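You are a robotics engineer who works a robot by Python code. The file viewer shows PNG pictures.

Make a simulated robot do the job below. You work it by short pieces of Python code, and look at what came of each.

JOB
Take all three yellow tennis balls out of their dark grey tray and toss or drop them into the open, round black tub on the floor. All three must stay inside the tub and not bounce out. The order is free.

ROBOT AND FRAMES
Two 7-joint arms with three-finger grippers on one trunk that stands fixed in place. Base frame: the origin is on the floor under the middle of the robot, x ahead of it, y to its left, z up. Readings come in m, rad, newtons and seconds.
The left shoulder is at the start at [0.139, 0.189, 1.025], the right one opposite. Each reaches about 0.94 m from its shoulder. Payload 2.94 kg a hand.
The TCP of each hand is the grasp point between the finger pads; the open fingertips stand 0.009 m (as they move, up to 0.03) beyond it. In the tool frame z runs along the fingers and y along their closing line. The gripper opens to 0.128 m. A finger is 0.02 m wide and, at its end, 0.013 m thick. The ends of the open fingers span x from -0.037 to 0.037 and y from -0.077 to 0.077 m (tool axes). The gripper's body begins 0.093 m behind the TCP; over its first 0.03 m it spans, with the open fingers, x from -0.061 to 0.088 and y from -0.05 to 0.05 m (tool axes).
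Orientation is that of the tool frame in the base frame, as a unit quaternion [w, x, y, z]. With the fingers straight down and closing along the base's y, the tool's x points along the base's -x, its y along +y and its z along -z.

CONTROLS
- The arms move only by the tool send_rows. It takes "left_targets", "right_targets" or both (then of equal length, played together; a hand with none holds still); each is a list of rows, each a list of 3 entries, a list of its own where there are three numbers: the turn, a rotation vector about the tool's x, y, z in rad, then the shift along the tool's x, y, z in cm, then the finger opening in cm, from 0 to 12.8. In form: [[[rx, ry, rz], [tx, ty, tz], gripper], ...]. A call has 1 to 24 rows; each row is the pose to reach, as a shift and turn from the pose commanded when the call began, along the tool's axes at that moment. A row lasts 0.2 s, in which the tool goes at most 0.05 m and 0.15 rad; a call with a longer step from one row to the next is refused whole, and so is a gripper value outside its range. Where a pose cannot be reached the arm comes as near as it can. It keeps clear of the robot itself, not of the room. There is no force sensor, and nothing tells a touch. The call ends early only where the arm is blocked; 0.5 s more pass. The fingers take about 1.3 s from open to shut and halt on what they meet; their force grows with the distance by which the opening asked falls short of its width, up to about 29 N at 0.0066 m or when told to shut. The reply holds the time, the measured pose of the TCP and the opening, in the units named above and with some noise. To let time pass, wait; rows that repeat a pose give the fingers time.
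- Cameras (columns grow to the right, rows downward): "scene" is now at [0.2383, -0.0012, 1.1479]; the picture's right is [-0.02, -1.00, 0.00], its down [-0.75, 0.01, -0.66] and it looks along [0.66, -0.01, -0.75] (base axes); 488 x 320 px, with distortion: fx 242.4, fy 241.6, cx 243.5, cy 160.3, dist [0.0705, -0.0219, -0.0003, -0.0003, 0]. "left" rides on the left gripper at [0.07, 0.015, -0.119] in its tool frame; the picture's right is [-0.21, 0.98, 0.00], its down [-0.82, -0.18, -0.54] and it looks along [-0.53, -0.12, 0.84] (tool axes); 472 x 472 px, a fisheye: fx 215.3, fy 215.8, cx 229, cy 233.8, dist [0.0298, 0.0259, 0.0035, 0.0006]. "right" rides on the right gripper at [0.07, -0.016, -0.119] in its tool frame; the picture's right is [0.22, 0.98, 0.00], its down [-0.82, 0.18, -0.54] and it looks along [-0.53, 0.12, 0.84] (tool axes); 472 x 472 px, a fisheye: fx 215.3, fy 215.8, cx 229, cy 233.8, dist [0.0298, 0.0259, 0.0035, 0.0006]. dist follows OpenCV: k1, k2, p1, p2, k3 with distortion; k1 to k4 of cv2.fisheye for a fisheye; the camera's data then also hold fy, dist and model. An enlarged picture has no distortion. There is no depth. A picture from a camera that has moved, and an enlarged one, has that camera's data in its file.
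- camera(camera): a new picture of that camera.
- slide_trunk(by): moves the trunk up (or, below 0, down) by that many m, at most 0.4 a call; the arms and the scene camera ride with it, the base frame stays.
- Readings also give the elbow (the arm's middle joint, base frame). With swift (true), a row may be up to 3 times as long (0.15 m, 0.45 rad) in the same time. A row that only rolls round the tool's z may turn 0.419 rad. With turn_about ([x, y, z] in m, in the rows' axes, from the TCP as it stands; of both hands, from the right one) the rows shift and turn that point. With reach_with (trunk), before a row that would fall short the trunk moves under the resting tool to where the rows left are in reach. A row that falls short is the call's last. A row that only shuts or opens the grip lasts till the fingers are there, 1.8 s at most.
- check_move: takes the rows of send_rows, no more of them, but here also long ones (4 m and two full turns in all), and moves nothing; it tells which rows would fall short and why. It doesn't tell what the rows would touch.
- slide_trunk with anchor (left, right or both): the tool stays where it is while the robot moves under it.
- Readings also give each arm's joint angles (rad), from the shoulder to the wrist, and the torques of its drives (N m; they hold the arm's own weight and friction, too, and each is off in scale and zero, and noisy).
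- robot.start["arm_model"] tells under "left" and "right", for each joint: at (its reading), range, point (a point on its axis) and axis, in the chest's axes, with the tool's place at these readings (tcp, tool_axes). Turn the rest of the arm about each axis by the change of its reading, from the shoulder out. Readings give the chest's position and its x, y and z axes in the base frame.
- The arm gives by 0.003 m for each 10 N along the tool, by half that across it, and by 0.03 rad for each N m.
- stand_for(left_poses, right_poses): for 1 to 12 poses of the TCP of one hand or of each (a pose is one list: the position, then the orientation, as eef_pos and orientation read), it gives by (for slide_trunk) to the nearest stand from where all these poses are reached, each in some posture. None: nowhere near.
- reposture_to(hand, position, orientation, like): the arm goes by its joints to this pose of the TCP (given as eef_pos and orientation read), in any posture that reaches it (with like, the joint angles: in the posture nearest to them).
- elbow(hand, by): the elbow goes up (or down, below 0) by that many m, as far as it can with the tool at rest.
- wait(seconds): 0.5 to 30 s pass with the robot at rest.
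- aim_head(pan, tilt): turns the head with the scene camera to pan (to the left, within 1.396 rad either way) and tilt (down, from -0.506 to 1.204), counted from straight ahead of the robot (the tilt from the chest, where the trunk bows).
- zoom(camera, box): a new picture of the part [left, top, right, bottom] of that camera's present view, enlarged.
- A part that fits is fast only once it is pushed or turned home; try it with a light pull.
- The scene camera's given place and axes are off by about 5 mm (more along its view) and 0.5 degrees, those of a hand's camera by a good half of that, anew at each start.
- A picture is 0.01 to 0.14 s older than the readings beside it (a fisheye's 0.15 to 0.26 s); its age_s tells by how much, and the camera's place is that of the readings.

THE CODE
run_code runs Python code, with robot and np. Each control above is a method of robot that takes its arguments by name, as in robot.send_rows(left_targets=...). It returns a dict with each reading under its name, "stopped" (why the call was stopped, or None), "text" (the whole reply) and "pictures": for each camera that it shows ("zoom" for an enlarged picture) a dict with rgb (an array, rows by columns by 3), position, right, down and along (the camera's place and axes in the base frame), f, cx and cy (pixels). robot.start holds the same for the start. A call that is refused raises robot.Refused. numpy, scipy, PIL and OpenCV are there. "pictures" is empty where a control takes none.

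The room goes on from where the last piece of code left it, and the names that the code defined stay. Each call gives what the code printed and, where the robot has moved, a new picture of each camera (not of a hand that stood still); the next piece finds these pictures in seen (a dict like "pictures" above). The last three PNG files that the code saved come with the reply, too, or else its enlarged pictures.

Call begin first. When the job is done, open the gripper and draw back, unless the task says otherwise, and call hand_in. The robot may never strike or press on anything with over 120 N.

Request:
begin()

```text
The code runs in /workdir/runs/start0.
t: 0.0
left_eef_pos: [0.5486, 0.1506, 0.9883]
left_orientation: [0.0, 0.0, 1.0, 0.0]
left_gripper_width: 0.1282
left_joint angles: [2.094, 1.258, -0.792, 1.906, -1.292, 2.011, -1.923]
left_joint torques: [19.01, 6.24, 7.93, -1.01, -0.1, 0.18, 0.0]
left_elbow: [0.416, 0.4217, 1.0794]
right_eef_pos: [0.6057, -0.3149, 0.9825]
right_orientation: [0.0, 0.0, 1.0, 0.001]
right_gripper_width: 0.1282
right_joint angles: [1.943, 1.487, -0.74, 1.642, 1.716, -2.011, 0.681]
right_joint torques: [20.21, 7.48, 7.65, -2.73, 0.1, -0.09, 0.46]
right_elbow: [0.3533, -0.4849, 1.0706]
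trunk travel left (down, up): [-0.225, 0.322]
chest position: [0.0908, -0.0002, 1.0254]
chest axes: [[0.7846, 0.0003, -0.62], [-0.0004, 1.0, 0.0], [0.62, 0.0002, 0.7846]]
head pan, tilt: [-0.016, 0.846]
at 0 s; pictures: scene, right, left
```

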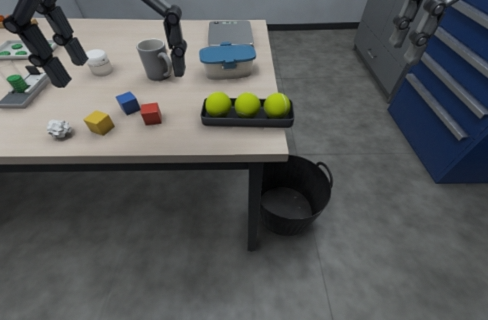

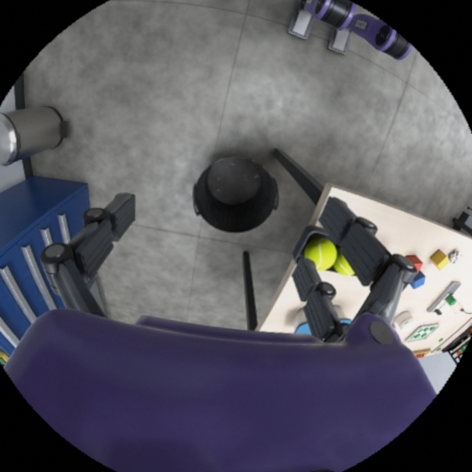

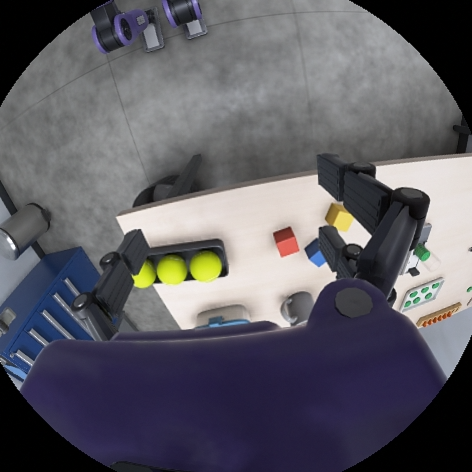

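```python
import numpy as np, cv2
from PIL import Image
s=robot.start
print(s.keys())
for k,p in s['pictures'].items():
    print(k,{a:b for a,b in p.items() if a!='rgb'})
print(s['arm_model'])
z=robot.zoom(camera='scene',box=[180,60,340,165])
print({a:b for a,b in z['pictures']['zoom'].items() if a!='rgb'})
z1=z['pictures']['zoom']
Image.fromarray(z1['rgb']).save('a.png')
z=robot.zoom(camera='scene',box=[220,135,380,255])
z2=z['pictures']['zoom']
Image.fromarray(z2['rgb']).save('b.png')
z=robot.zoom(camera='right',box=[170,130,370,330])
z3=z['pictures']['zoom']
Image.fromarray(z3['rgb']).save('c.png')
print(z['text'])
```

```text
dict_keys(['stopped', 'text', 't', 'left_eef_pos', 'left_orientation', 'left_gripper_width', 'left_joint angles', 'left_joint torques', 'left_elbow', 'right_eef_pos', 'right_orientation', 'right_gripper_width', 'right_joint angles', 'right_joint torques', 'right_elbow', 'trunk travel left (down, up)', 'chest position', 'chest axes', 'head pan, tilt', 'pictures', 'arm_model'])
scene {'position': array([ 0.2383, -0.0012,  1.1479]), 'right': array([-0.016 , -0.9999,  0.    ]), 'down': array([-0.7485,  0.012 , -0.663 ]), 'along': array([ 0.663 , -0.0106, -0.7486]), 'f': 242.4, 'cx': 243.5, 'cy': 160.3, 'fy': 241.6, 'dist': array([ 0.0705, -0.0219, -0.0003, -0.0003,  0.    ]), 'model': 'radial', 'age_s': 0.033}
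right {'position': array([ 0.5354, -0.3303,  1.1016]), 'right': array([-2.156e-01,  9.764e-01, -7.000e-04]), 'down': array([0.8204, 0.1816, 0.5422]), 'along': array([ 0.5295,  0.1163, -0.8403]), 'f': 215.3, 'cx': 229.0, 'cy': 233.8, 'fy': 215.8, 'dist': array([0.0298, 0.0259, 0.0035, 0.0006]), 'model': 'fisheye', 'age_s': 0.197}
left {'position': array([0.4761, 0.1651, 1.1084]), 'right': array([ 2.134e-01,  9.770e-01, -7.000e-04]), 'down': array([ 0.8221, -0.1792,  0.5404]), 'along': array([ 0.5278, -0.1159, -0.8414]), 'f': 215.3, 'cx': 229.0, 'cy': 233.8, 'fy': 215.8, 'dist': array([0.0298, 0.0259, 0.0035, 0.0006]), 'model': 'fisheye', 'age_s': 0.201}
{'left': {'at': [2.0937, 1.25803, -0.7922, 1.90607, -1.29102, 2.00992, -1.92248], 'range': [[-1.15192, 2.96706], [-0.40143, 2.56563], [-2.56563, 2.56563], [0.03491, 2.51327], [-2.86234, 2.86234], [-2.00713, 2.00713], [-3.00197, 3.00197]], 'point': [[0.02, 0.1256, 0.0], [0.0387, 0.189, 0.0309], [0.0931, 0.2651, 0.0873], [0.2248, 0.4221, 0.2418], [0.2391, 0.3445, 0.3214], [0.2349, 0.1504, 0.4418], [0.269, 0.1504, 0.3987]], 'axis': [[0.0, -0.9553, -0.2955], [-0.4994, -0.256, 0.8277], [-0.4982, -0.6967, -0.5162], [0.8533, -0.2884, -0.4344], [0.0187, 0.8496, -0.5272], [0.7365, 0.3449, 0.5819], [-0.62, 0.0001, 0.7846]], 'slides': [False, False, False, False, False, False, False], 'tcp': [0.3824, 0.1504, 0.2551], 'tool_axes': [[-0.7846, -0.0004, -0.62], [-0.0003, 1.0, -0.0003], [0.62, -0.0001, -0.7846]]}, 'right': {'at': [1.94342, 1.4872, -0.73932, 1.64183, 1.71618, -2.00992, 0.6812], 'range': [[-1.15192, 2.96706], [-0.40143, 2.56563], [-2.56563, 2.56563], [0.03491, 2.51327], [-2.86234, 2.86234], [-2.00713, 2.00713], [-3.00197, 3.00197]], 'point': [[0.02, -0.1256, 0.0], [0.0401, -0.1899, 0.0281], [0.0782, -0.2822, 0.0722], [0.1768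, -0.4817, 0.2003], [0.2193, -0.4456, 0.2974], [0.2849, -0.3153, 0.4732], [0.3191, -0.3153, 0.4301]], 'axis': [[0.0, -0.9553, 0.2955], [0.3641, -0.2752, -0.8898], [0.3486, -0.8456, 0.4042], [-0.8835, -0.1525, 0.443], [0.2875, 0.5703, 0.7695], [0.4941, -0.7766, 0.3909], [0.6204, -0.0001, -0.7843]], 'slides': [False, False, False, False, False, False, False], 'tcp': [0.4326, -0.3154, 0.2865], 'tool_axes': [[-0.7843, -0.0003, -0.6204], [-0.0002, 1.0, -0.0003], [0.6204, -0.0001, -0.7843]]}}
{'position': array([ 0.2383, -0.0012,  1.1479]), 'right': array([-0.016 , -0.9999,  0.    ]), 'down': array([-0.7485,  0.012 , -0.663 ]), 'along': array([ 0.663 , -0.0106, -0.7486]), 'f': 745.2, 'cx': 194.2, 'cy': 306.0, 'age_s': 0.033}
1.92 times; it has an f, cx and cy of its own
at 0 s; pictures: a.png, b.png, c.png
```

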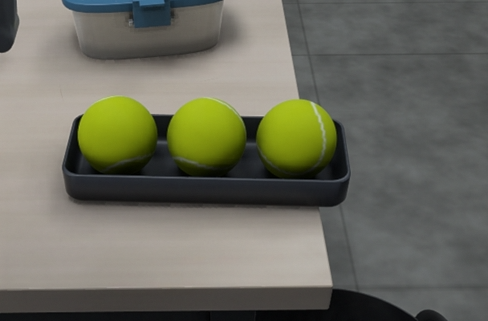

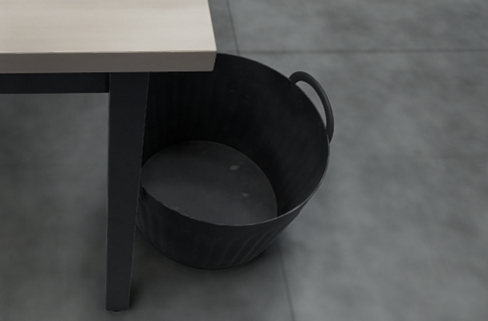

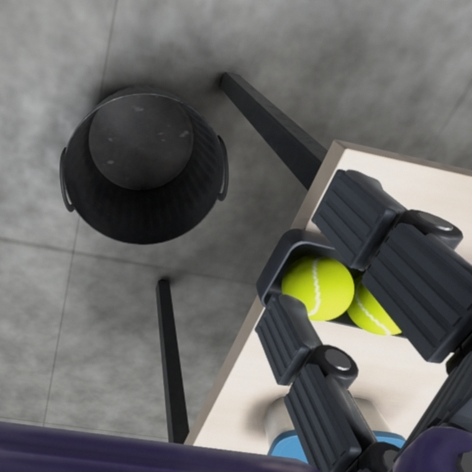

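```python
from scipy.spatial.transform import Rotation as Rot
def ray(p,u,v):
    pt=np.array([[[u,v]]],float)
    K=np.array([[p['f'],0,p['cx']],[0,p.get('fy',p['f']),p['cy']],[0,0,1]])
    m=p.get('model')
    if m=='fisheye':
        xd=(u-p['cx'])/p['f']; yd=(v-p['cy'])/p['fy']
        td=np.hypot(xd,yd); k=p['dist']; t=td
        for i in range(30):
            f=t*(1+k[0]*t**2+k[1]*t**4+k[2]*t**6+k[3]*t**8)-td
            df=1+3*k[0]*t**2+5*k[1]*t**4+7*k[2]*t**6+9*k[3]*t**8
            t-=f/df
        d=np.array([np.sin(t)*xd/max(td,1e-9),np.sin(t)*yd/max(td,1e-9),np.cos(t)])
    elif m=='radial':
        x,y=cv2.undistortPoints(pt,K,np.array(p['dist']))[0,0]; d=np.array([x,y,1])
    else:
        d=np.array([(u-p['cx'])/p['f'],(v-p['cy'])/p.get('fy',p['f']),1])
    w=d[0]*p['right']+d[1]*p['down']+d[2]*p['along']
    return np.array(p['position']),w/np.linalg.norm(w)
def proj(p,P):
    q=np.array(P)-p['position']; c=np.array([q@p['right'],q@p['down'],q@p['along']])
    m=p.get('model')
    if m=='fisheye':
        r=np.hypot(c[0],c[1]); t=np.arctan2(r,c[2]); k=p['dist']
        td=t*(1+k[0]*t**2+k[1]*t**4+k[2]*t**6+k[3]*t**8)
        return np.array([p['cx']+p['f']*td*c[0]/r,p['cy']+p['fy']*td*c[1]/r])
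    x,y=c[:2]/c[2]
    if m=='radial':
        k=p['dist']; r2=x*x+y*y; g=1+k[0]*r2+k[1]*r2*r2+k[4]*r2**3
        x,y=x*g+2*k[2]*x*y+k[3]*(r2+2*x*x), y*g+k[2]*(r2+2*y*y)+2*k[3]*x*y
    return np.array([p['cx']+p['f']*x,p['cy']+p.get('fy',p['f'])*y])
def tri(rays):
    A=np.zeros((3,3));b=np.zeros(3)
    for o,d in rays:
        M=np.eye(3)-np.outer(d,d);A+=M;b+=M@o
    P=np.linalg.solve(A,b)
    return P,[float(np.linalg.norm(np.cross(P-o,d))) for o,d in rays]
def onz(r,z):
    o,d=r; return o+d*(z-o[2])/d[2]
np.set_printoptions(precision=4,suppress=True)
S=s['pictures']
print('corner',tri([ray(z1,332,287),ray(z3,334,140),ray(S['left'],116,215)]))
print('ballL',tri([ray(z1,118,135),ray(S['left'],206,266)]))
print('ballM',tri([ray(z1,206,137),ray(S['left'],172,269)]))
print('ballR',tri([ray(z1,296,138),ray(z3,318,288)]))
print('leg foot',tri([ray(z2,118,308),ray(z3,224,78)]))
for nm,uv in dict(a=(333,138),b=(215,225),c=(140,185),d=(230,55)).items():
    print(nm,[onz(ray(z2,*uv),zz) for zz in (0.2,0.25,0.3)])
print('handle',tri([ray(z2,320,85),ray(z3,62,185)]))
print('bottom', onz(ray(z3,141,141),0.0),onz(ray(z2,208,190),0.0), tri([ray(z3,141,141),ray(z2,208,190)]))
```

```text
corner (array([ 0.6186, -0.1159,  0.7292]), [0.007135397535758993, 0.004835504198726806, 0.0032452019932207236])
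ballL (array([0.7513, 0.0552, 0.7793]), [0.0028588960637449742, 0.0028588960637449617])
ballM (array([ 0.7439, -0.0173,  0.7815]), [0.00296957610622302, 0.002969576106223087])
ballR (array([ 0.7465, -0.0933,  0.7803]), [0.0005153960462606408, 0.000515396046260732])
leg foot (array([ 0.6918, -0.0505, -0.0197]), [0.001995837857485681, 0.001995837857485652])
a [array([ 0.9054, -0.4335,  0.2   ]), array([ 0.8702, -0.4107,  0.25  ]), array([ 0.835 , -0.3879,  0.3   ])]
b [array([ 0.7392, -0.2007,  0.2   ]), array([ 0.7127, -0.1902,  0.25  ]), array([ 0.6863, -0.1797,  0.3   ])]
c [array([ 0.8149, -0.0852,  0.2   ]), array([ 0.7844, -0.0808,  0.25  ]), array([ 0.754 , -0.0763,  0.3   ])]
d [array([ 1.1082, -0.2814,  0.2   ]), array([ 1.0623, -0.2666,  0.25  ]), array([ 1.0164, -0.2518,  0.3   ])]
handle (array([ 0.9167, -0.3867,  0.3247]), [0.00789717836507608, 0.007897178365075936])
bottom [ 0.8902 -0.2234  0.    ] [ 0.9227 -0.2394  0.    ] (array([ 0.87  , -0.2268,  0.0788]), [0.006425676309413232, 0.006425676309413327])
at 0 s; pictures: none, as the robot has not moved
```

```python
from scipy.optimize import least_squares
rim2=[(216,54),(250,60),(290,80),(318,108),(329,140),(326,175),(305,203),(270,220),(230,226),(190,219),(160,203),(143,189)]
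rim3=[(64,165),(70,195),(90,225),(120,240),(150,243),(185,233),(210,210),(221,180),(219,145),(200,117),(170,98),(140,93),(105,100),(80,122)]
def res(v):
    cx,cy,z,r=v
    return [np.hypot(*(onz(ray(p,*uv),z)[:2]-[cx,cy]))-r for p,L in((z2,rim2),(z3,rim3)) for uv in L]
f=least_squares(res,[.88,-.23,.28,.16]);print(f.x,np.abs(f.fun).max())
def quat(R):
    q=Rot.from_matrix(R).as_quat(); return [float(q[3]),float(q[0]),float(q[1]),float(q[2])]
def Rm(q): return Rot.from_quat([q[1],q[2],q[3],q[0]]).as_matrix()
R0=np.array([[-1,0,0],[0,1,0],[0,0,-1.]]).T
def ori(yaw=0,pitch=0,roll=0):
    # yaw: about base z of the down tool; pitch: tilt fingers forward (+x); roll: fingers toward +y
    return Rot.from_euler('x',roll,degrees=True).as_matrix()@Rot.from_euler('y',-pitch,degrees=True).as_matrix()@Rot.from_euler('z',yaw,degrees=True).as_matrix()@R0
print(ori(0,30)[:,2],ori(0,0,20)[:,2])
for zz in (0.45,0.35,0.25,0.15):
  for pit in (0,25,45):
    for yaw in (0,90,-90):
        r=robot.stand_for(right_poses=[[0.86,-0.25,zz]+quat(ori(yaw,pit))])
        print(zz,pit,yaw,r['text'][:200].replace('\n',' | '))
```

```text
[ 0.884  -0.2257  0.2548  0.176 ] 0.005275484142306025
[ 0.5    0.    -0.866] [ 0.      0.342  -0.9397]
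0.45 0 0 by: None
0.45 0 90 by: None
0.45 0 -90 by: None
0.45 25 0 by: -0.2
0.45 25 90 by: -0.2
0.45 25 -90 by: -0.2
0.45 45 0 by: -0.2
0.45 45 90 by: -0.2
0.45 45 -90 by: -0.2
0.35 0 0 by: None
0.35 0 90 by: None
0.35 0 -90 by: None
0.35 25 0 by: -0.2
0.35 25 90 by: -0.2
0.35 25 -90 by: -0.2
0.35 45 0 by: -0.2
0.35 45 90 by: -0.2
0.35 45 -90 by: -0.2
0.25 0 0 by: None
0.25 0 90 by: None
0.25 0 -90 by: None
0.25 25 0 by: -0.2
0.25 25 90 by: -0.2
0.25 25 -90 by: -0.2
0.25 45 0 by: -0.2
0.25 45 90 by: -0.2
0.25 45 -90 by: -0.2
0.15 0 0 by: None
0.15 0 90 by: None
0.15 0 -90 by: None
0.15 25 0 by: None
0.15 25 90 by: None
0.15 25 -90 by: None
0.15 45 0 by: None
0.15 45 90 by: None
0.15 45 -90 by: None
at 0 s; pictures: scene
```

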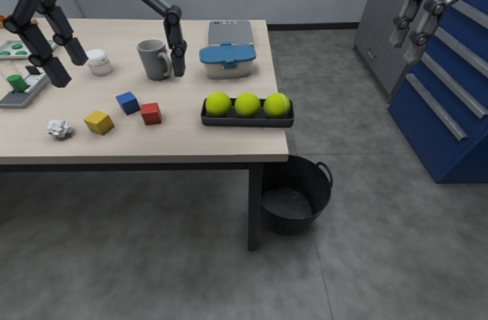

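```python
last=dict(robot.start)
def upd(r):
    for k,v in r.items():
        if k not in('pictures',): last[k]=v
    return r
def pose(h): return np.array(last[h+'_eef_pos']),Rm(last[h+'_orientation'])
def mkrows(h,P,R,g,step=0.035,ang=0.11,n=None):
    p0,r0=pose(h)
    t=r0.T@(np.array(P)-p0); rv=Rot.from_matrix(r0.T@R).as_rotvec()
    if n is None: n=int(max(1,np.ceil(np.linalg.norm(t)/step),np.ceil(np.linalg.norm(rv)/ang)))
    return [[(rv*i/n).tolist(),(t*100*i/n).tolist(),g] for i in range(1,n+1)]
grip={'left':12.8,'right':12.8}
def show(h='right'):
    p,R=pose(h); print(h,'p',p,'z',R[:,2],'y',R[:,1],'w',last[h+'_gripper_width'],'elb',last[h+'_elbow'],'q',last[h+'_joint angles'],'stop',last.get('stopped'))
def move(h,P,R=None,g=None,step=0.035,ang=0.11,**kw):
    if R is None: R=pose(h)[1]
    if g is not None: grip[h]=g
    for it in range(4):
        rows=mkrows(h,P,R,grip[h],step,ang)
        r=upd(robot.send_rows(**{h+'_targets':rows[:24]},**kw))
        if r['stopped'] or len(rows)<=24: break
    show(h)
    if r['stopped']: print(r['text'])
    return r
def chk(h,P,R,n=6):
    r=robot.check_move(**{h+'_targets':mkrows(h,P,R,grip[h],n=n)}); print(r['text']); return r
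for yaw in (90,-90):
    chk('right',[0.745,-0.093,0.93],ori(yaw))
    chk('right',[0.745,-0.093,0.785],ori(yaw))
    chk('right',[0.745,0.055,0.785],ori(yaw))
for nm,uv in dict(nearrimL=(75,177),nearrimR=(335,182),farrimL=(80,115),farrimR=(335,120),left=(63,165),right=(351,170)).items():
    print(nm,onz(ray(z1,*uv),0.77))
print(onz(ray(z1,200,203),0.745),onz(ray(z1,200,288),0.745),onz(ray(z1,330,287),0.745),onz(ray(z1,283,5),0.745),onz(ray(z1,150,57),0.745))
```

```text
every row is in reach
every row is in reach
every row is in reach
every row is in reach
every row is in reach
every row is in reach
nearrimL [0.7124 0.0866 0.77  ]
nearrimR [ 0.7028 -0.1205  0.77  ]
farrimL [0.7982 0.0899 0.77  ]
farrimR [ 0.7871 -0.1324  0.77  ]
left [0.728  0.0978 0.77  ]
right [ 0.7177 -0.1356  0.77  ]
[ 0.7083 -0.0135  0.745 ] [ 0.6128 -0.0115  0.745 ] [ 0.6123 -0.1075  0.745 ] [ 1.0456 -0.114   0.745 ] [0.937 0.033 0.745]
at 0 s; pictures: scene
```

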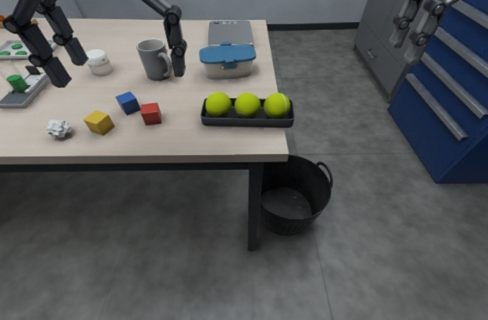

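```python
r=move('right',[0.72,-0.2,0.96],ori(60))
r=move('right',[0.745,-0.093,0.90],ori(90))
print(r['text'])
```

```text
right p [ 0.7209 -0.199   0.9592] z [-0.0052 -0.003  -1.    ] y [-0.8652  0.5015  0.003 ] w 0.1282 elb [0.4481, -0.374, 1.0966] q [2.224, 1.112, -1.124, 1.243, 1.632, -1.868, -0.389] stop None
right p [ 0.7445 -0.0939  0.8994] z [ 0.0028 -0.0056 -1.    ] y [-1.     -0.0042 -0.0028] w 0.1282 elb [0.4831, -0.2999, 1.0722] q [2.21, 0.883, -1.176, 1.147, 1.576, -1.766, -0.813] stop None
t: 4.0
left_eef_pos: [0.5488, 0.1503, 0.9886]
left_orientation: [0.0, 0.0, 1.0, 0.0]
left_gripper_width: 0.1282
left_joint angles: [2.073, 1.255, -0.787, 1.909, -1.302, 2.005, -1.925]
left_joint torques: [18.54, 6.73, 8.21, -1.11, -0.08, 0.1, -0.03]
left_elbow: [0.4142, 0.4223, 1.0796]
right_eef_pos: [0.7445, -0.0939, 0.8994]
right_orientation: [0.001, 0.709, -0.706, 0.003]
right_gripper_width: 0.1282
right_joint angles: [2.21, 0.883, -1.176, 1.147, 1.576, -1.766, -0.813]
right_joint torques: [29.81, 5.91, 7.75, -1.37, 0.1, -0.13, 0.45]
right_elbow: [0.4831, -0.2999, 1.0722]
right joints allow a turn about the tool's z of: [3.84, -2.094]
trunk travel left (down, up): [-0.232, 0.315]
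chest position: [0.088, -0.0006, 1.0313]
chest axes: [[0.7877, 0.0, -0.6161], [0.0, 1.0, 0.0], [0.6161, 0.0, 0.7877]]
head pan, tilt: [-0.016, 0.846]
at 4 s; pictures: scene, right
```

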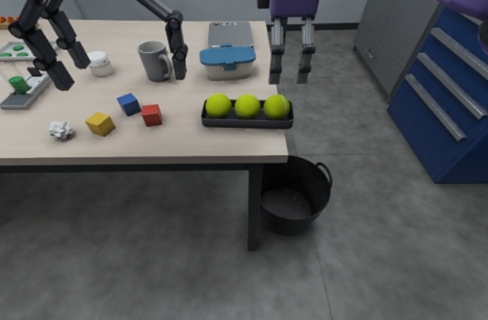

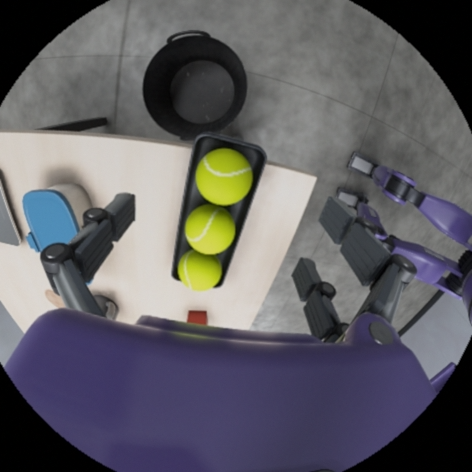

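```python
za=robot.zoom(camera='right',box=[130,120,310,300])['pictures']['zoom']
Image.fromarray(za['rgb']).resize((944,944),Image.LANCZOS).save('a.png')
def close(h,g,n=3):
    grip[h]=g
    r=upd(robot.send_rows(**{h+'_targets':[[[0,0,0],[0,0,0],g]]*n})); show(h); return r
r=close('right',6.6)
zb=robot.zoom(camera='scene',box=[220,20,360,135])['pictures']['zoom']
Image.fromarray(zb['rgb']).resize((zb['rgb'].shape[1]*2,zb['rgb'].shape[0]*2),Image.LANCZOS).save('b.png')
pl=robot.camera(camera='left')['pictures']['left']
c=proj(pl,pose('right')[0]);print(c)
zc=robot.zoom(camera='left',box=[int(max(0,c[0]-60)),int(c[1]-60),int(max(0,c[0]-60))+120,int(c[1]+60)])['pictures']['zoom']
Image.fromarray(zc['rgb']).save('c.png')
print(zb['rgb'].shape,za['rgb'].shape)
```

```text
right p [ 0.7445 -0.0935  0.8998] z [ 0.0057  0.     -1.    ] y [-1.     -0.0057 -0.0057] w 0.066 elb [0.4856, -0.2975, 1.0704] q [2.208, 0.887, -1.171, 1.148, 1.578, -1.763, -0.813] stop None
[122.3915 318.2998]
(321, 488, 3) (472, 472, 3)
at 5 s; pictures: scene, right, a.png, b.png, c.png
```

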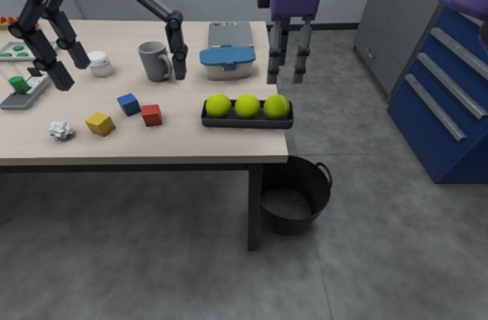

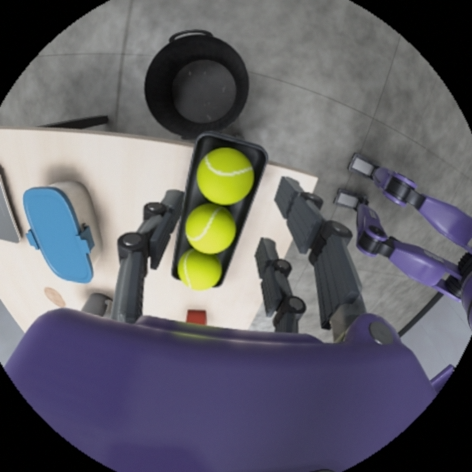

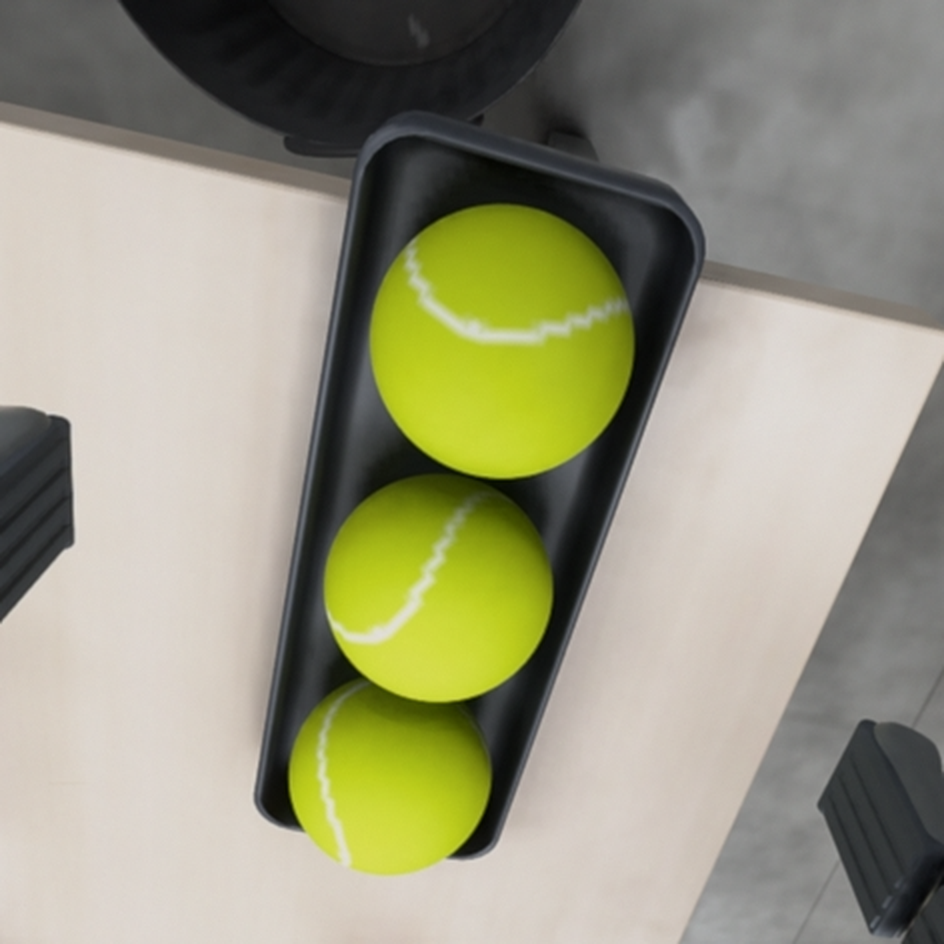

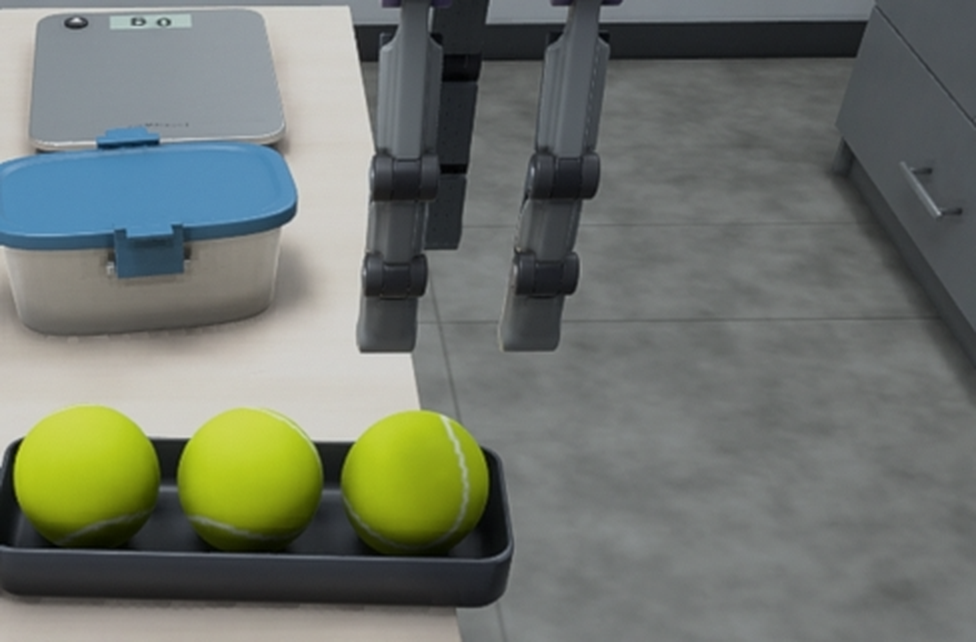

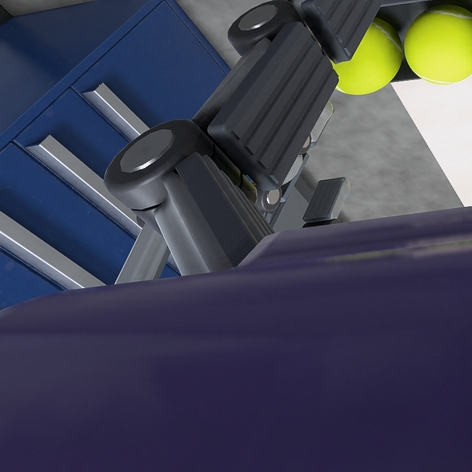

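```python
def h2(u,v): return ((u+.5)/2-.5,(v+.5)/2-.5)
def cone(p,pts):
    D=np.array([ray(p,*uv)[1] for uv in pts])
    a=np.linalg.lstsq(D,np.ones(len(D)),rcond=None)[0]; n=np.linalg.norm(a)
    return np.array(p['position']),a/n,np.arccos(1/n)
def ballfit(p,uv,rad):
    # edge points of yellow blob about uv, robust cone fit
    im=cv2.GaussianBlur(p['rgb'].astype(np.float32),(0,0),0.8)
    y=(im[...,1]-im[...,2])/(im[...,1]+15)
    m=(y>0.35).astype(np.uint8)
    m=cv2.morphologyEx(m,cv2.MORPH_CLOSE,np.ones((5,5),np.uint8))
    cs,_=cv2.findContours(m,cv2.RETR_EXTERNAL,cv2.CHAIN_APPROX_NONE)
    P=np.vstack([c[:,0] for c in cs]).astype(float)
    d=np.hypot(*(P-uv).T); Q=P[np.abs(d-rad)<rad*0.13]
    for it in range(5):
        o,a,th=cone(p,Q)
        e=np.array([np.arccos(ray(p,*q)[1]@a)-th for q in Q])
        Q=Q[np.abs(e)<max(2*e.std(),0.7/p['f'])]
    return o,a,th,len(Q)
A=[ballfit(za,np.array(h2(*c)),r/2) for c,r in (((502,341),134),((438,588),114),((390,775),100))]
B=[ballfit(zb,np.array(h2(*c)),r/2) for c,r in (((415,482),73),((250,479),72),((87,476),72))]
balls=[]
for a,b in zip(A,B):
    P,e=tri([a[:2],b[:2]]); balls.append(P)
    print(P,e,'r',np.linalg.norm(P-a[0])*np.sin(a[2]),np.linalg.norm(P-b[0])*np.sin(b[2]),a[3],b[3], 'mono',a[0]+a[1]*0.033/np.sin(a[2]))
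# rim lines: intersection of planes
def plane(p,uv1,uv2):
    o,d1=ray(p,*h2(*uv1));_,d2=ray(p,*h2(*uv2)); n=np.cross(d1,d2); return o,n/np.linalg.norm(n)
def line_at(pl1,pl2,y):
    M=np.array([pl1[1],pl2[1],[0,1,0]]);return np.linalg.solve(M,[pl1[0]@pl1[1],pl2[0]@pl2[1],y])
for y in(-0.09,0.05):
    print('near rim',line_at(plane(za,(697,275),(497,835)),plane(zb,(30,551),(480,561)),y))
    print('far rim',line_at(plane(za,(355,190),(259,790)),plane(zb,(165,440),(335,444)),y))
# fingertips
for uv in((387,351),(530,350)):
    o,d=ray(zb,*h2(*uv))
    for x in (0.7445-0.033-0.013,0.7445-0.033-0.006): print('tip',o+d*(x-o[0])/d[0])
o,d=ray(zb,*h2(442,249)); print('thumb',o+d*(0.7445+0.033-o[0])/d[0])
pr=seen['right'] if 'seen' in globals() else None
print(pr['position'])
```

```text
[ 0.748  -0.0913  0.78  ] [0.002208970641810283, 0.002208970641810177] r 0.03283440523957019 0.032512505669002004 294 208 mono [ 0.7487 -0.0889  0.7794]
[ 0.7511 -0.0178  0.78  ] [0.0013093589799039814, 0.0013093589799039534] r 0.032899970266162426 0.03203960105376822 192 206 mono [ 0.7515 -0.0163  0.7799]
[0.7546 0.055  0.7801] [0.0006696063206952832, 0.0006696063206952841] r 0.03263821193833086 0.03223000988428635 229 207 mono [0.7548 0.0579 0.7779]
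near rim [ 0.7059 -0.09    0.7698]
far rim [ 0.7914 -0.09    0.7693]
near rim [0.712  0.05   0.7707]
far rim [0.7961 0.05   0.7716]
tip [ 0.6985 -0.0682  0.8755]
tip [ 0.7055 -0.0692  0.8712]
tip [ 0.6985 -0.1218  0.8753]
tip [ 0.7055 -0.1236  0.8711]
thumb [ 0.7775 -0.0983  0.8745]
[ 0.7601 -0.1622  1.0196]
at 5 s; pictures: none, as the robot has not moved
```

```python
Rg=ori(87.4)
close('right',9.0,2)
move('right',[0.750,-0.090,0.85],Rg)
move('right',[0.750,-0.090,0.808],Rg,step=0.015)
def zs(name,cam,box,k=2):
    z=robot.zoom(camera=cam,box=[int(b) for b in box])['pictures']['zoom']
    Image.fromarray(z['rgb']).resize((z['rgb'].shape[1]*k,z['rgb'].shape[0]*k),Image.LANCZOS).save(name); return z
zb=zs('b.png','scene',[225,70,325,136])
za=zs('a.png','right',[120,130,340,350])
```

```text
right p [ 0.7446 -0.0934  0.8998] z [ 0.0057  0.     -1.    ] y [-1.     -0.0057 -0.0057] w 0.0901 elb [0.4856, -0.2975, 1.0704] q [2.208, 0.887, -1.171, 1.148, 1.578, -1.763, -0.813] stop None
right p [ 0.75   -0.0885  0.8487] z [-0.0042  0.0015 -1.    ] y [-0.9989  0.0467  0.0043] w 0.0901 elb [0.4864, -0.2962, 1.0457] q [2.138, 0.859, -1.176, 1.136, 1.541, -1.703, -0.768] stop None
right p [ 0.7505 -0.0918  0.8086] z [ 0.0043  0.0013 -1.    ] y [-0.9988  0.0481 -0.0042] w 0.0901 elb [0.4848, -0.3045, 1.0239] q [2.07, 0.864, -1.18, 1.171, 1.506, -1.641, -0.759] stop None
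at 8 s; pictures: scene, right, b.png, a.png
```

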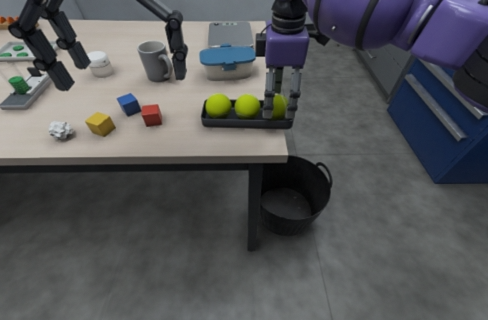

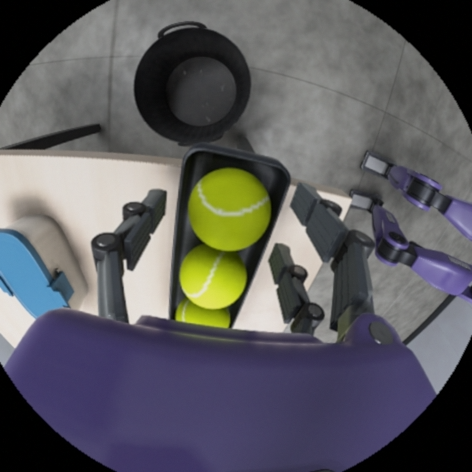

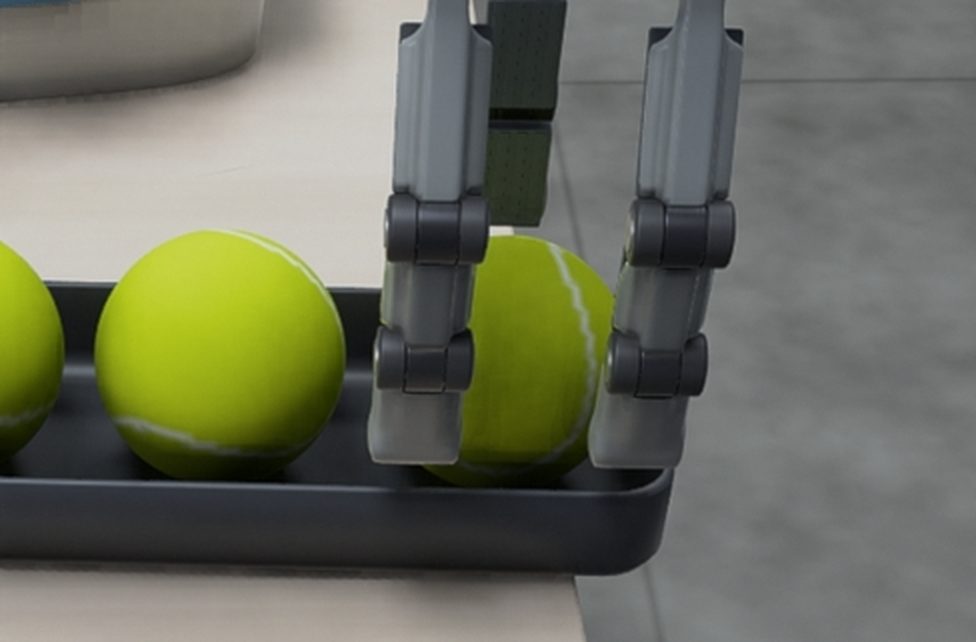

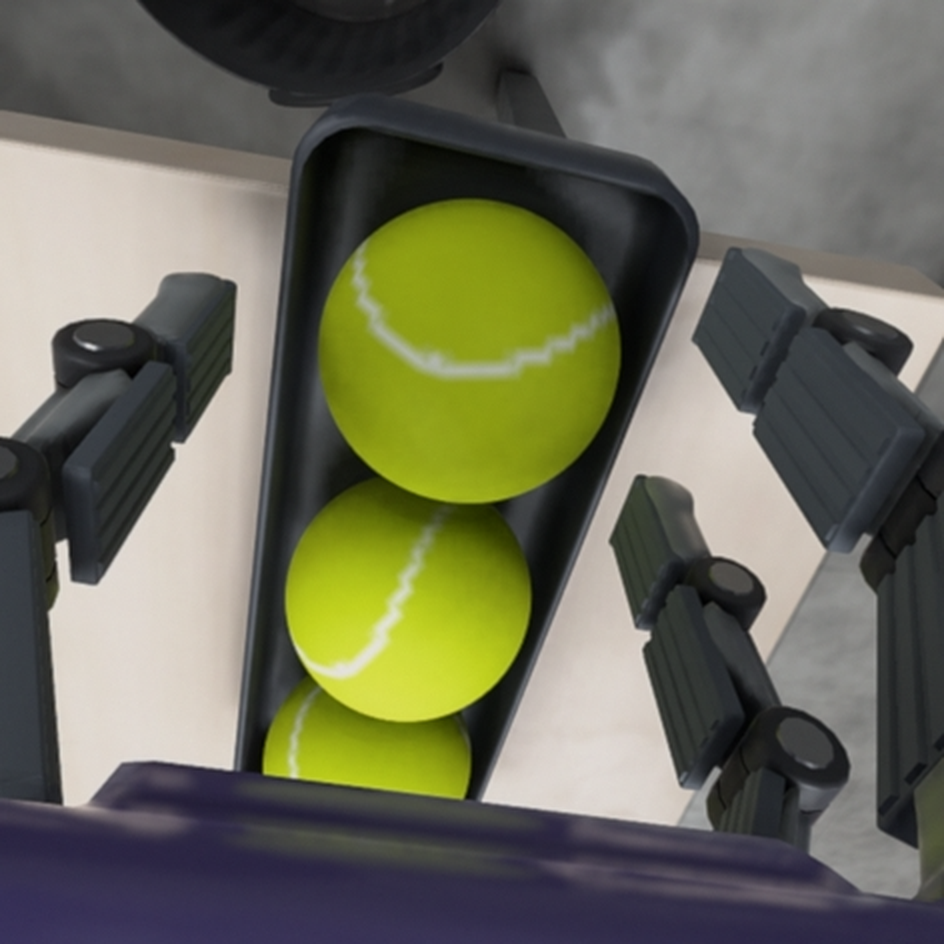

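```python
p,R=pose('right')
for uv,yy in(((733,250),.045),((694,340),.045),((640,477),.045),((612,542),.045),((235,283),-.045),((232,365),-.045)):
    o,d=ray(za,*h2(*uv)); o=R.T@(o-p); d=R.T@d
    print(o+d*(yy-o[1])/d[1])
a=ballfit(za,np.array(h2(469,350)),76)
P=a[0]+a[1]*0.0329/np.sin(a[2]); print(P,R.T@(P-p))
for uv in((413,463),(636,467)):
    o,d=ray(zb,*h2(*uv))
    for x in (0.7505-0.045-0.013,): print('tip',o+d*(x-o[0])/d[0])
o,d=ray(zb,*h2(515,225)); print('thumb',o+d*(0.7505+0.045-o[0])/d[0])
o,d=ray(zb,*h2(515,488)); print('rim',o+d*(0.706-o[0])/d[0])
```

```text
[0.0343 0.045  0.0235]
[0.0148 0.045  0.0242]
[-0.0191  0.045   0.0225]
[-0.039   0.045   0.0229]
[ 0.0115 -0.045   0.0136]
[-0.0065 -0.045   0.0154]
[ 0.7488 -0.0892  0.7755] [-0.0025  0.0019  0.0331]
tip [ 0.6925 -0.0646  0.7899]
tip [ 0.6925 -0.1189  0.788 ]
thumb [ 0.7955 -0.1007  0.7888]
rim [ 0.706  -0.0928  0.7709]
at 8 s; pictures: none, as the robot has not moved
```

```python
move('right',[0.7505,-0.0895,0.7995],Rg,step=0.005)
close('right',7.0,2)
zb=zs('b.png','scene',[225,70,325,136])
close('right',5.0,3)
zc=zs('c.png','scene',[225,70,325,136])
za=zs('a.png','right',[120,130,340,350])
```

```text
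right p [ 0.7514 -0.0888  0.8009] z [ 0.0043  0.0013 -1.    ] y [-0.9988  0.0481 -0.0042] w 0.0901 elb [0.4824, -0.3017, 1.0208] q [2.061, 0.853, -1.182, 1.162, 1.497, -1.63, -0.759] stop None
right p [ 0.7514 -0.0889  0.801 ] z [-0.0028  0.0029 -1.    ] y [-0.9988  0.0481  0.0029] w 0.07 elb [0.4832, -0.2972, 1.0199] q [2.061, 0.848, -1.182, 1.15, 1.503, -1.635, -0.766] stop None
right p [ 0.7513 -0.0889  0.8012] z [-0.0028  0.0029 -1.    ] y [-0.9988  0.0481  0.0029] w 0.0609 elb [0.4832, -0.2972, 1.0199] q [2.063, 0.848, -1.182, 1.15, 1.503, -1.637, -0.766] stop None
at 11 s; pictures: scene, right, b.png, c.png, a.png
```

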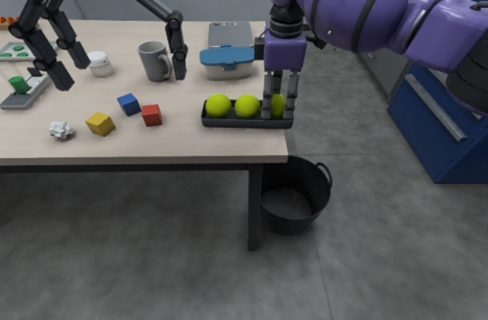

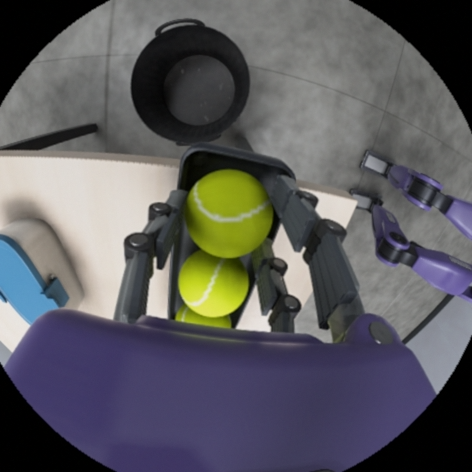

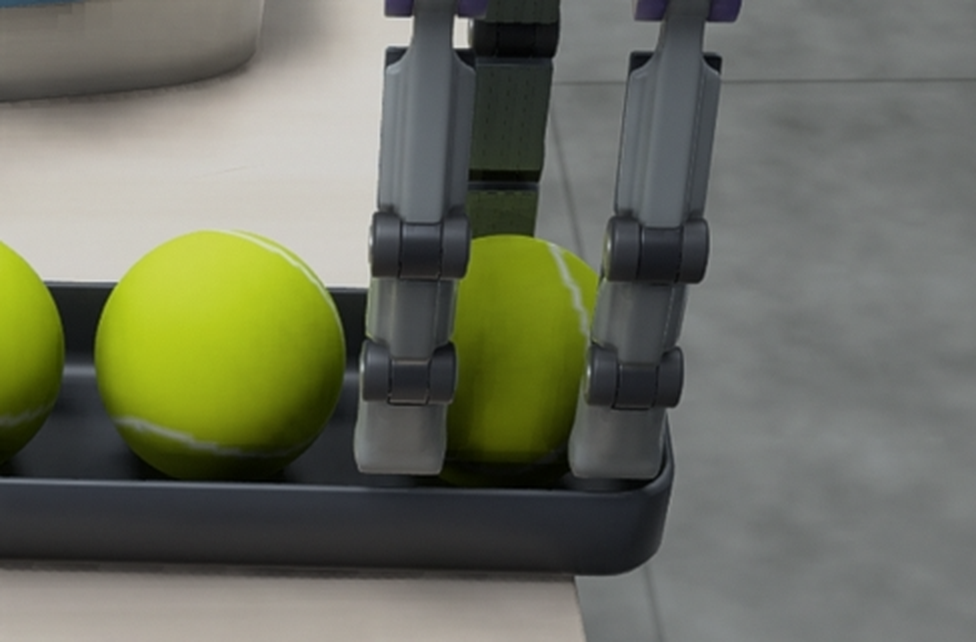

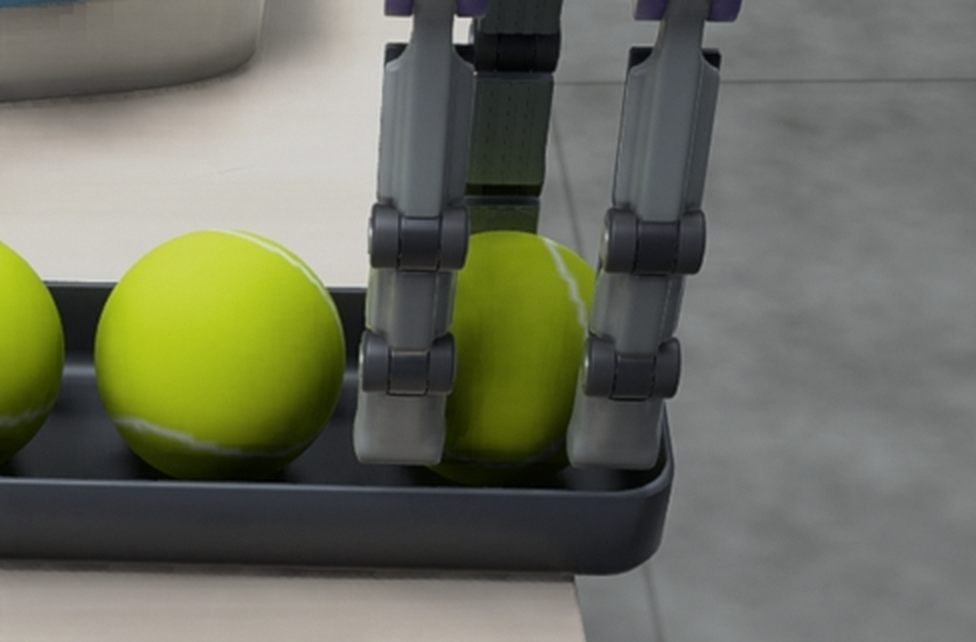

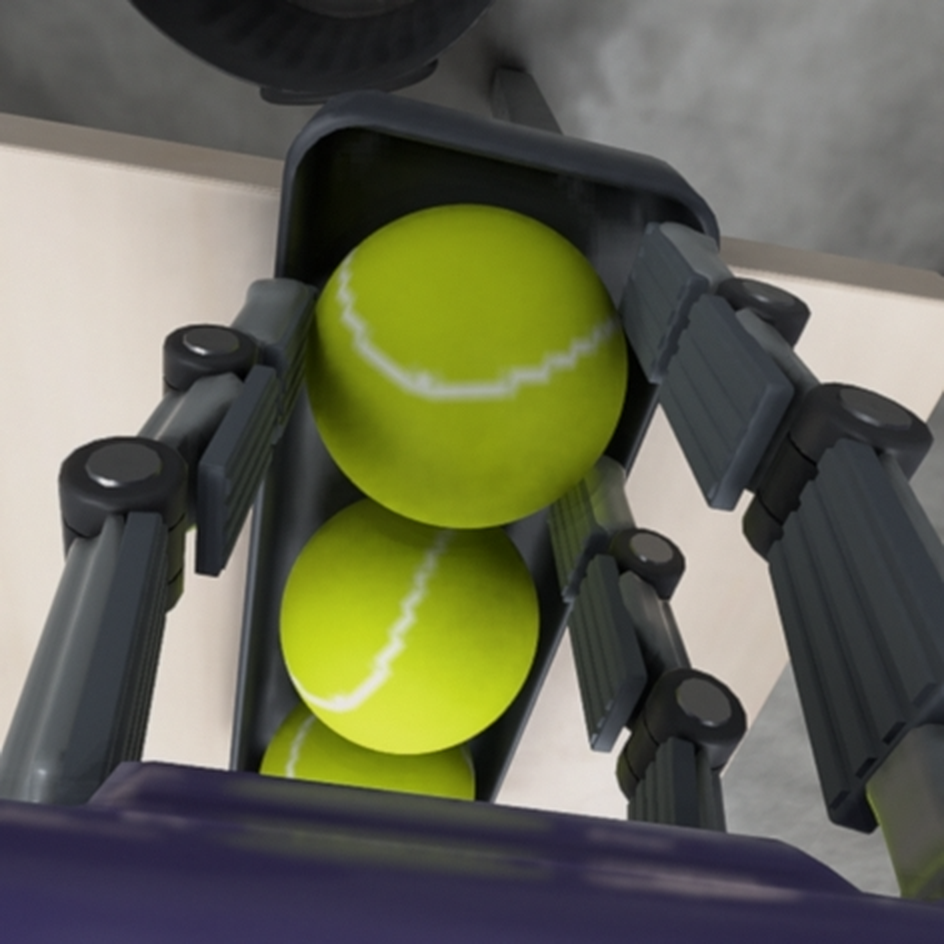

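```python
close('right',7.2,2)
r=upd(robot.send_rows(right_targets=[[[0,0,0],[0,0,0.2],7.2],[[0,0,0],[0,0,0.38],7.2]]));show()
zb=zs('b.png','scene',[225,70,325,136])
close('right',5.0,3)
zc=zs('c.png','scene',[225,70,325,136])
za=zs('a.png','right',[120,130,340,350])
a=ballfit(za,np.array(h2(467,372)),82);p,R=pose('right')
P=a[0]+a[1]*0.0329/np.sin(a[2]); print(P,R.T@(P-p))
```

```text
right p [ 0.7513 -0.0889  0.8012] z [-0.0028  0.0029 -1.    ] y [-0.9988  0.0481  0.0029] w 0.0715 elb [0.4832, -0.2972, 1.0199] q [2.063, 0.848, -1.182, 1.15, 1.503, -1.637, -0.766] stop None
right p [ 0.7503 -0.0906  0.7971] z [-0.0013  0.0043 -1.    ] y [-0.9988  0.0481  0.0015] w 0.0719 elb [0.4828, -0.2969, 1.0219] q [2.058, 0.846, -1.197, 1.147, 1.508, -1.618, -0.768] stop None
right p [ 0.7512 -0.0884  0.7985] z [ 0.0057  0.0027 -1.    ] y [-0.9988  0.0481 -0.0056] w 0.0609 elb [0.4865, -0.2967, 1.0209] q [2.059, 0.85, -1.197, 1.152, 1.504, -1.614, -0.764] stop None
[ 0.7521 -0.0876  0.7788] [-0.0008 -0.0008  0.0197]
at 14 s; pictures: scene, b.png, c.png, a.png
```

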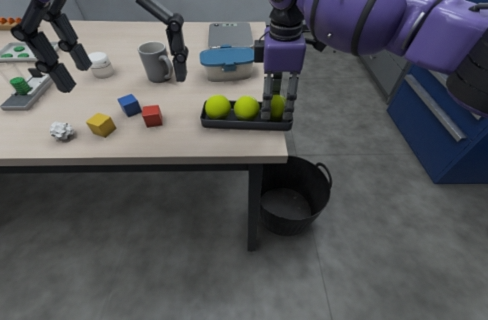

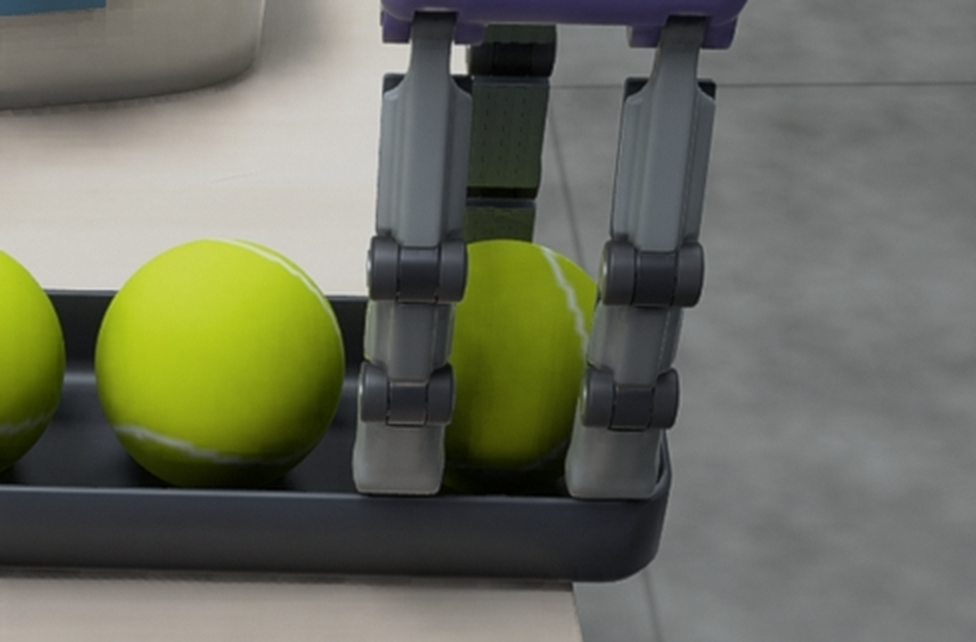

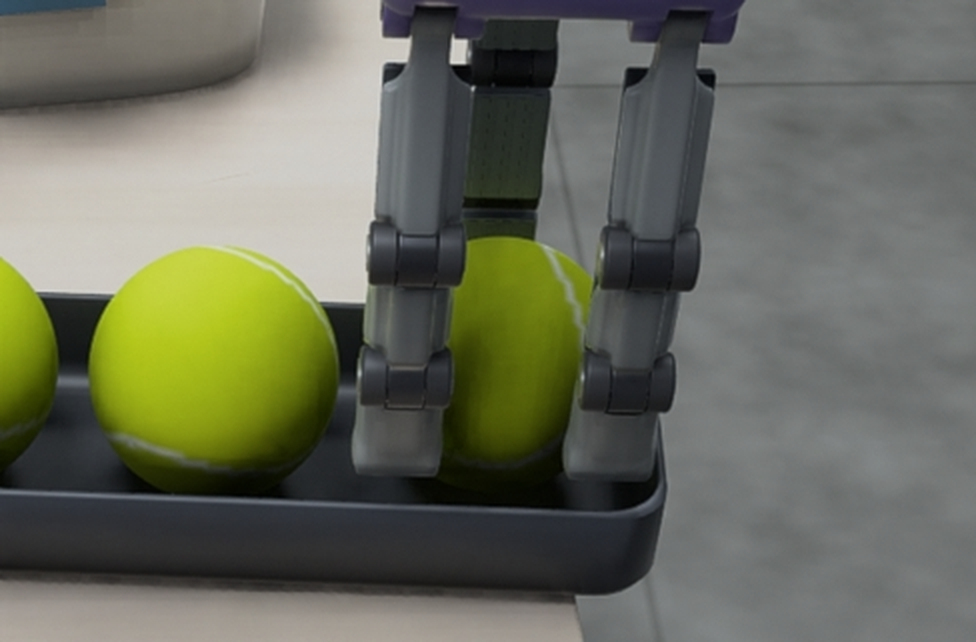

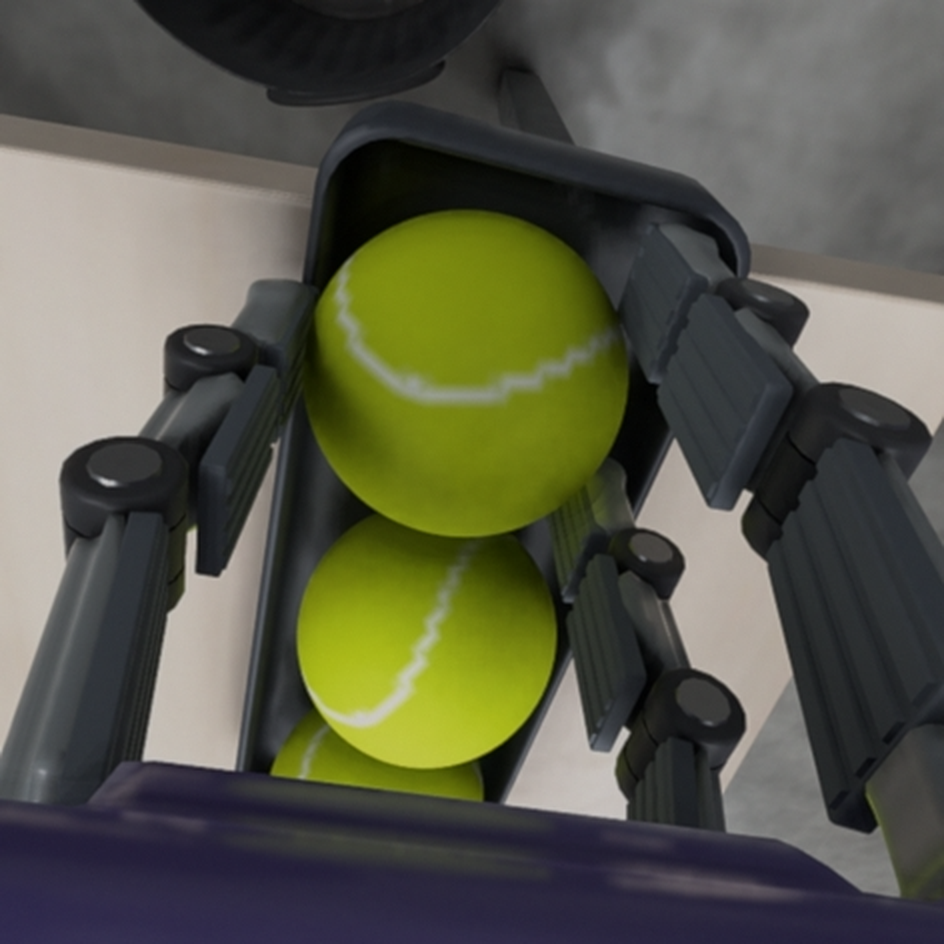

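```python
move('right',[0.7515,-0.0885,0.815],Rg,step=0.006)
zb=zs('b.png','scene',[225,70,325,136])
move('right',[0.7515,-0.0885,0.89],Rg,step=0.02)
zc=zs('c.png','scene',[190,50,320,136])
za=zs('a.png','right',[120,130,340,350])
a=ballfit(za,np.array(h2(467,372)),82);p,R=pose('right')
P=a[0]+a[1]*0.0329/np.sin(a[2]); print(P,R.T@(P-p))
```

```text
right p [ 0.7501 -0.0892  0.8131] z [-0.0044 -0.007  -1.    ] y [-0.9988  0.0481  0.0041] w 0.0609 elb [0.4837, -0.2956, 1.0297] q [2.082, 0.845, -1.192, 1.143, 1.51, -1.649, -0.764] stop None
right p [ 0.752  -0.0902  0.8893] z [-0.0028  0.0029 -1.    ] y [-0.9992  0.0396  0.0029] w 0.0609 elb [0.486, -0.2894, 1.0624] q [2.178, 0.85, -1.141, 1.1, 1.539, -1.766, -0.794] stop None
[ 0.7521 -0.0869  0.8678] [-0.0032  0.      0.0215]
at 16 s; pictures: scene, right, b.png, c.png, a.png
```

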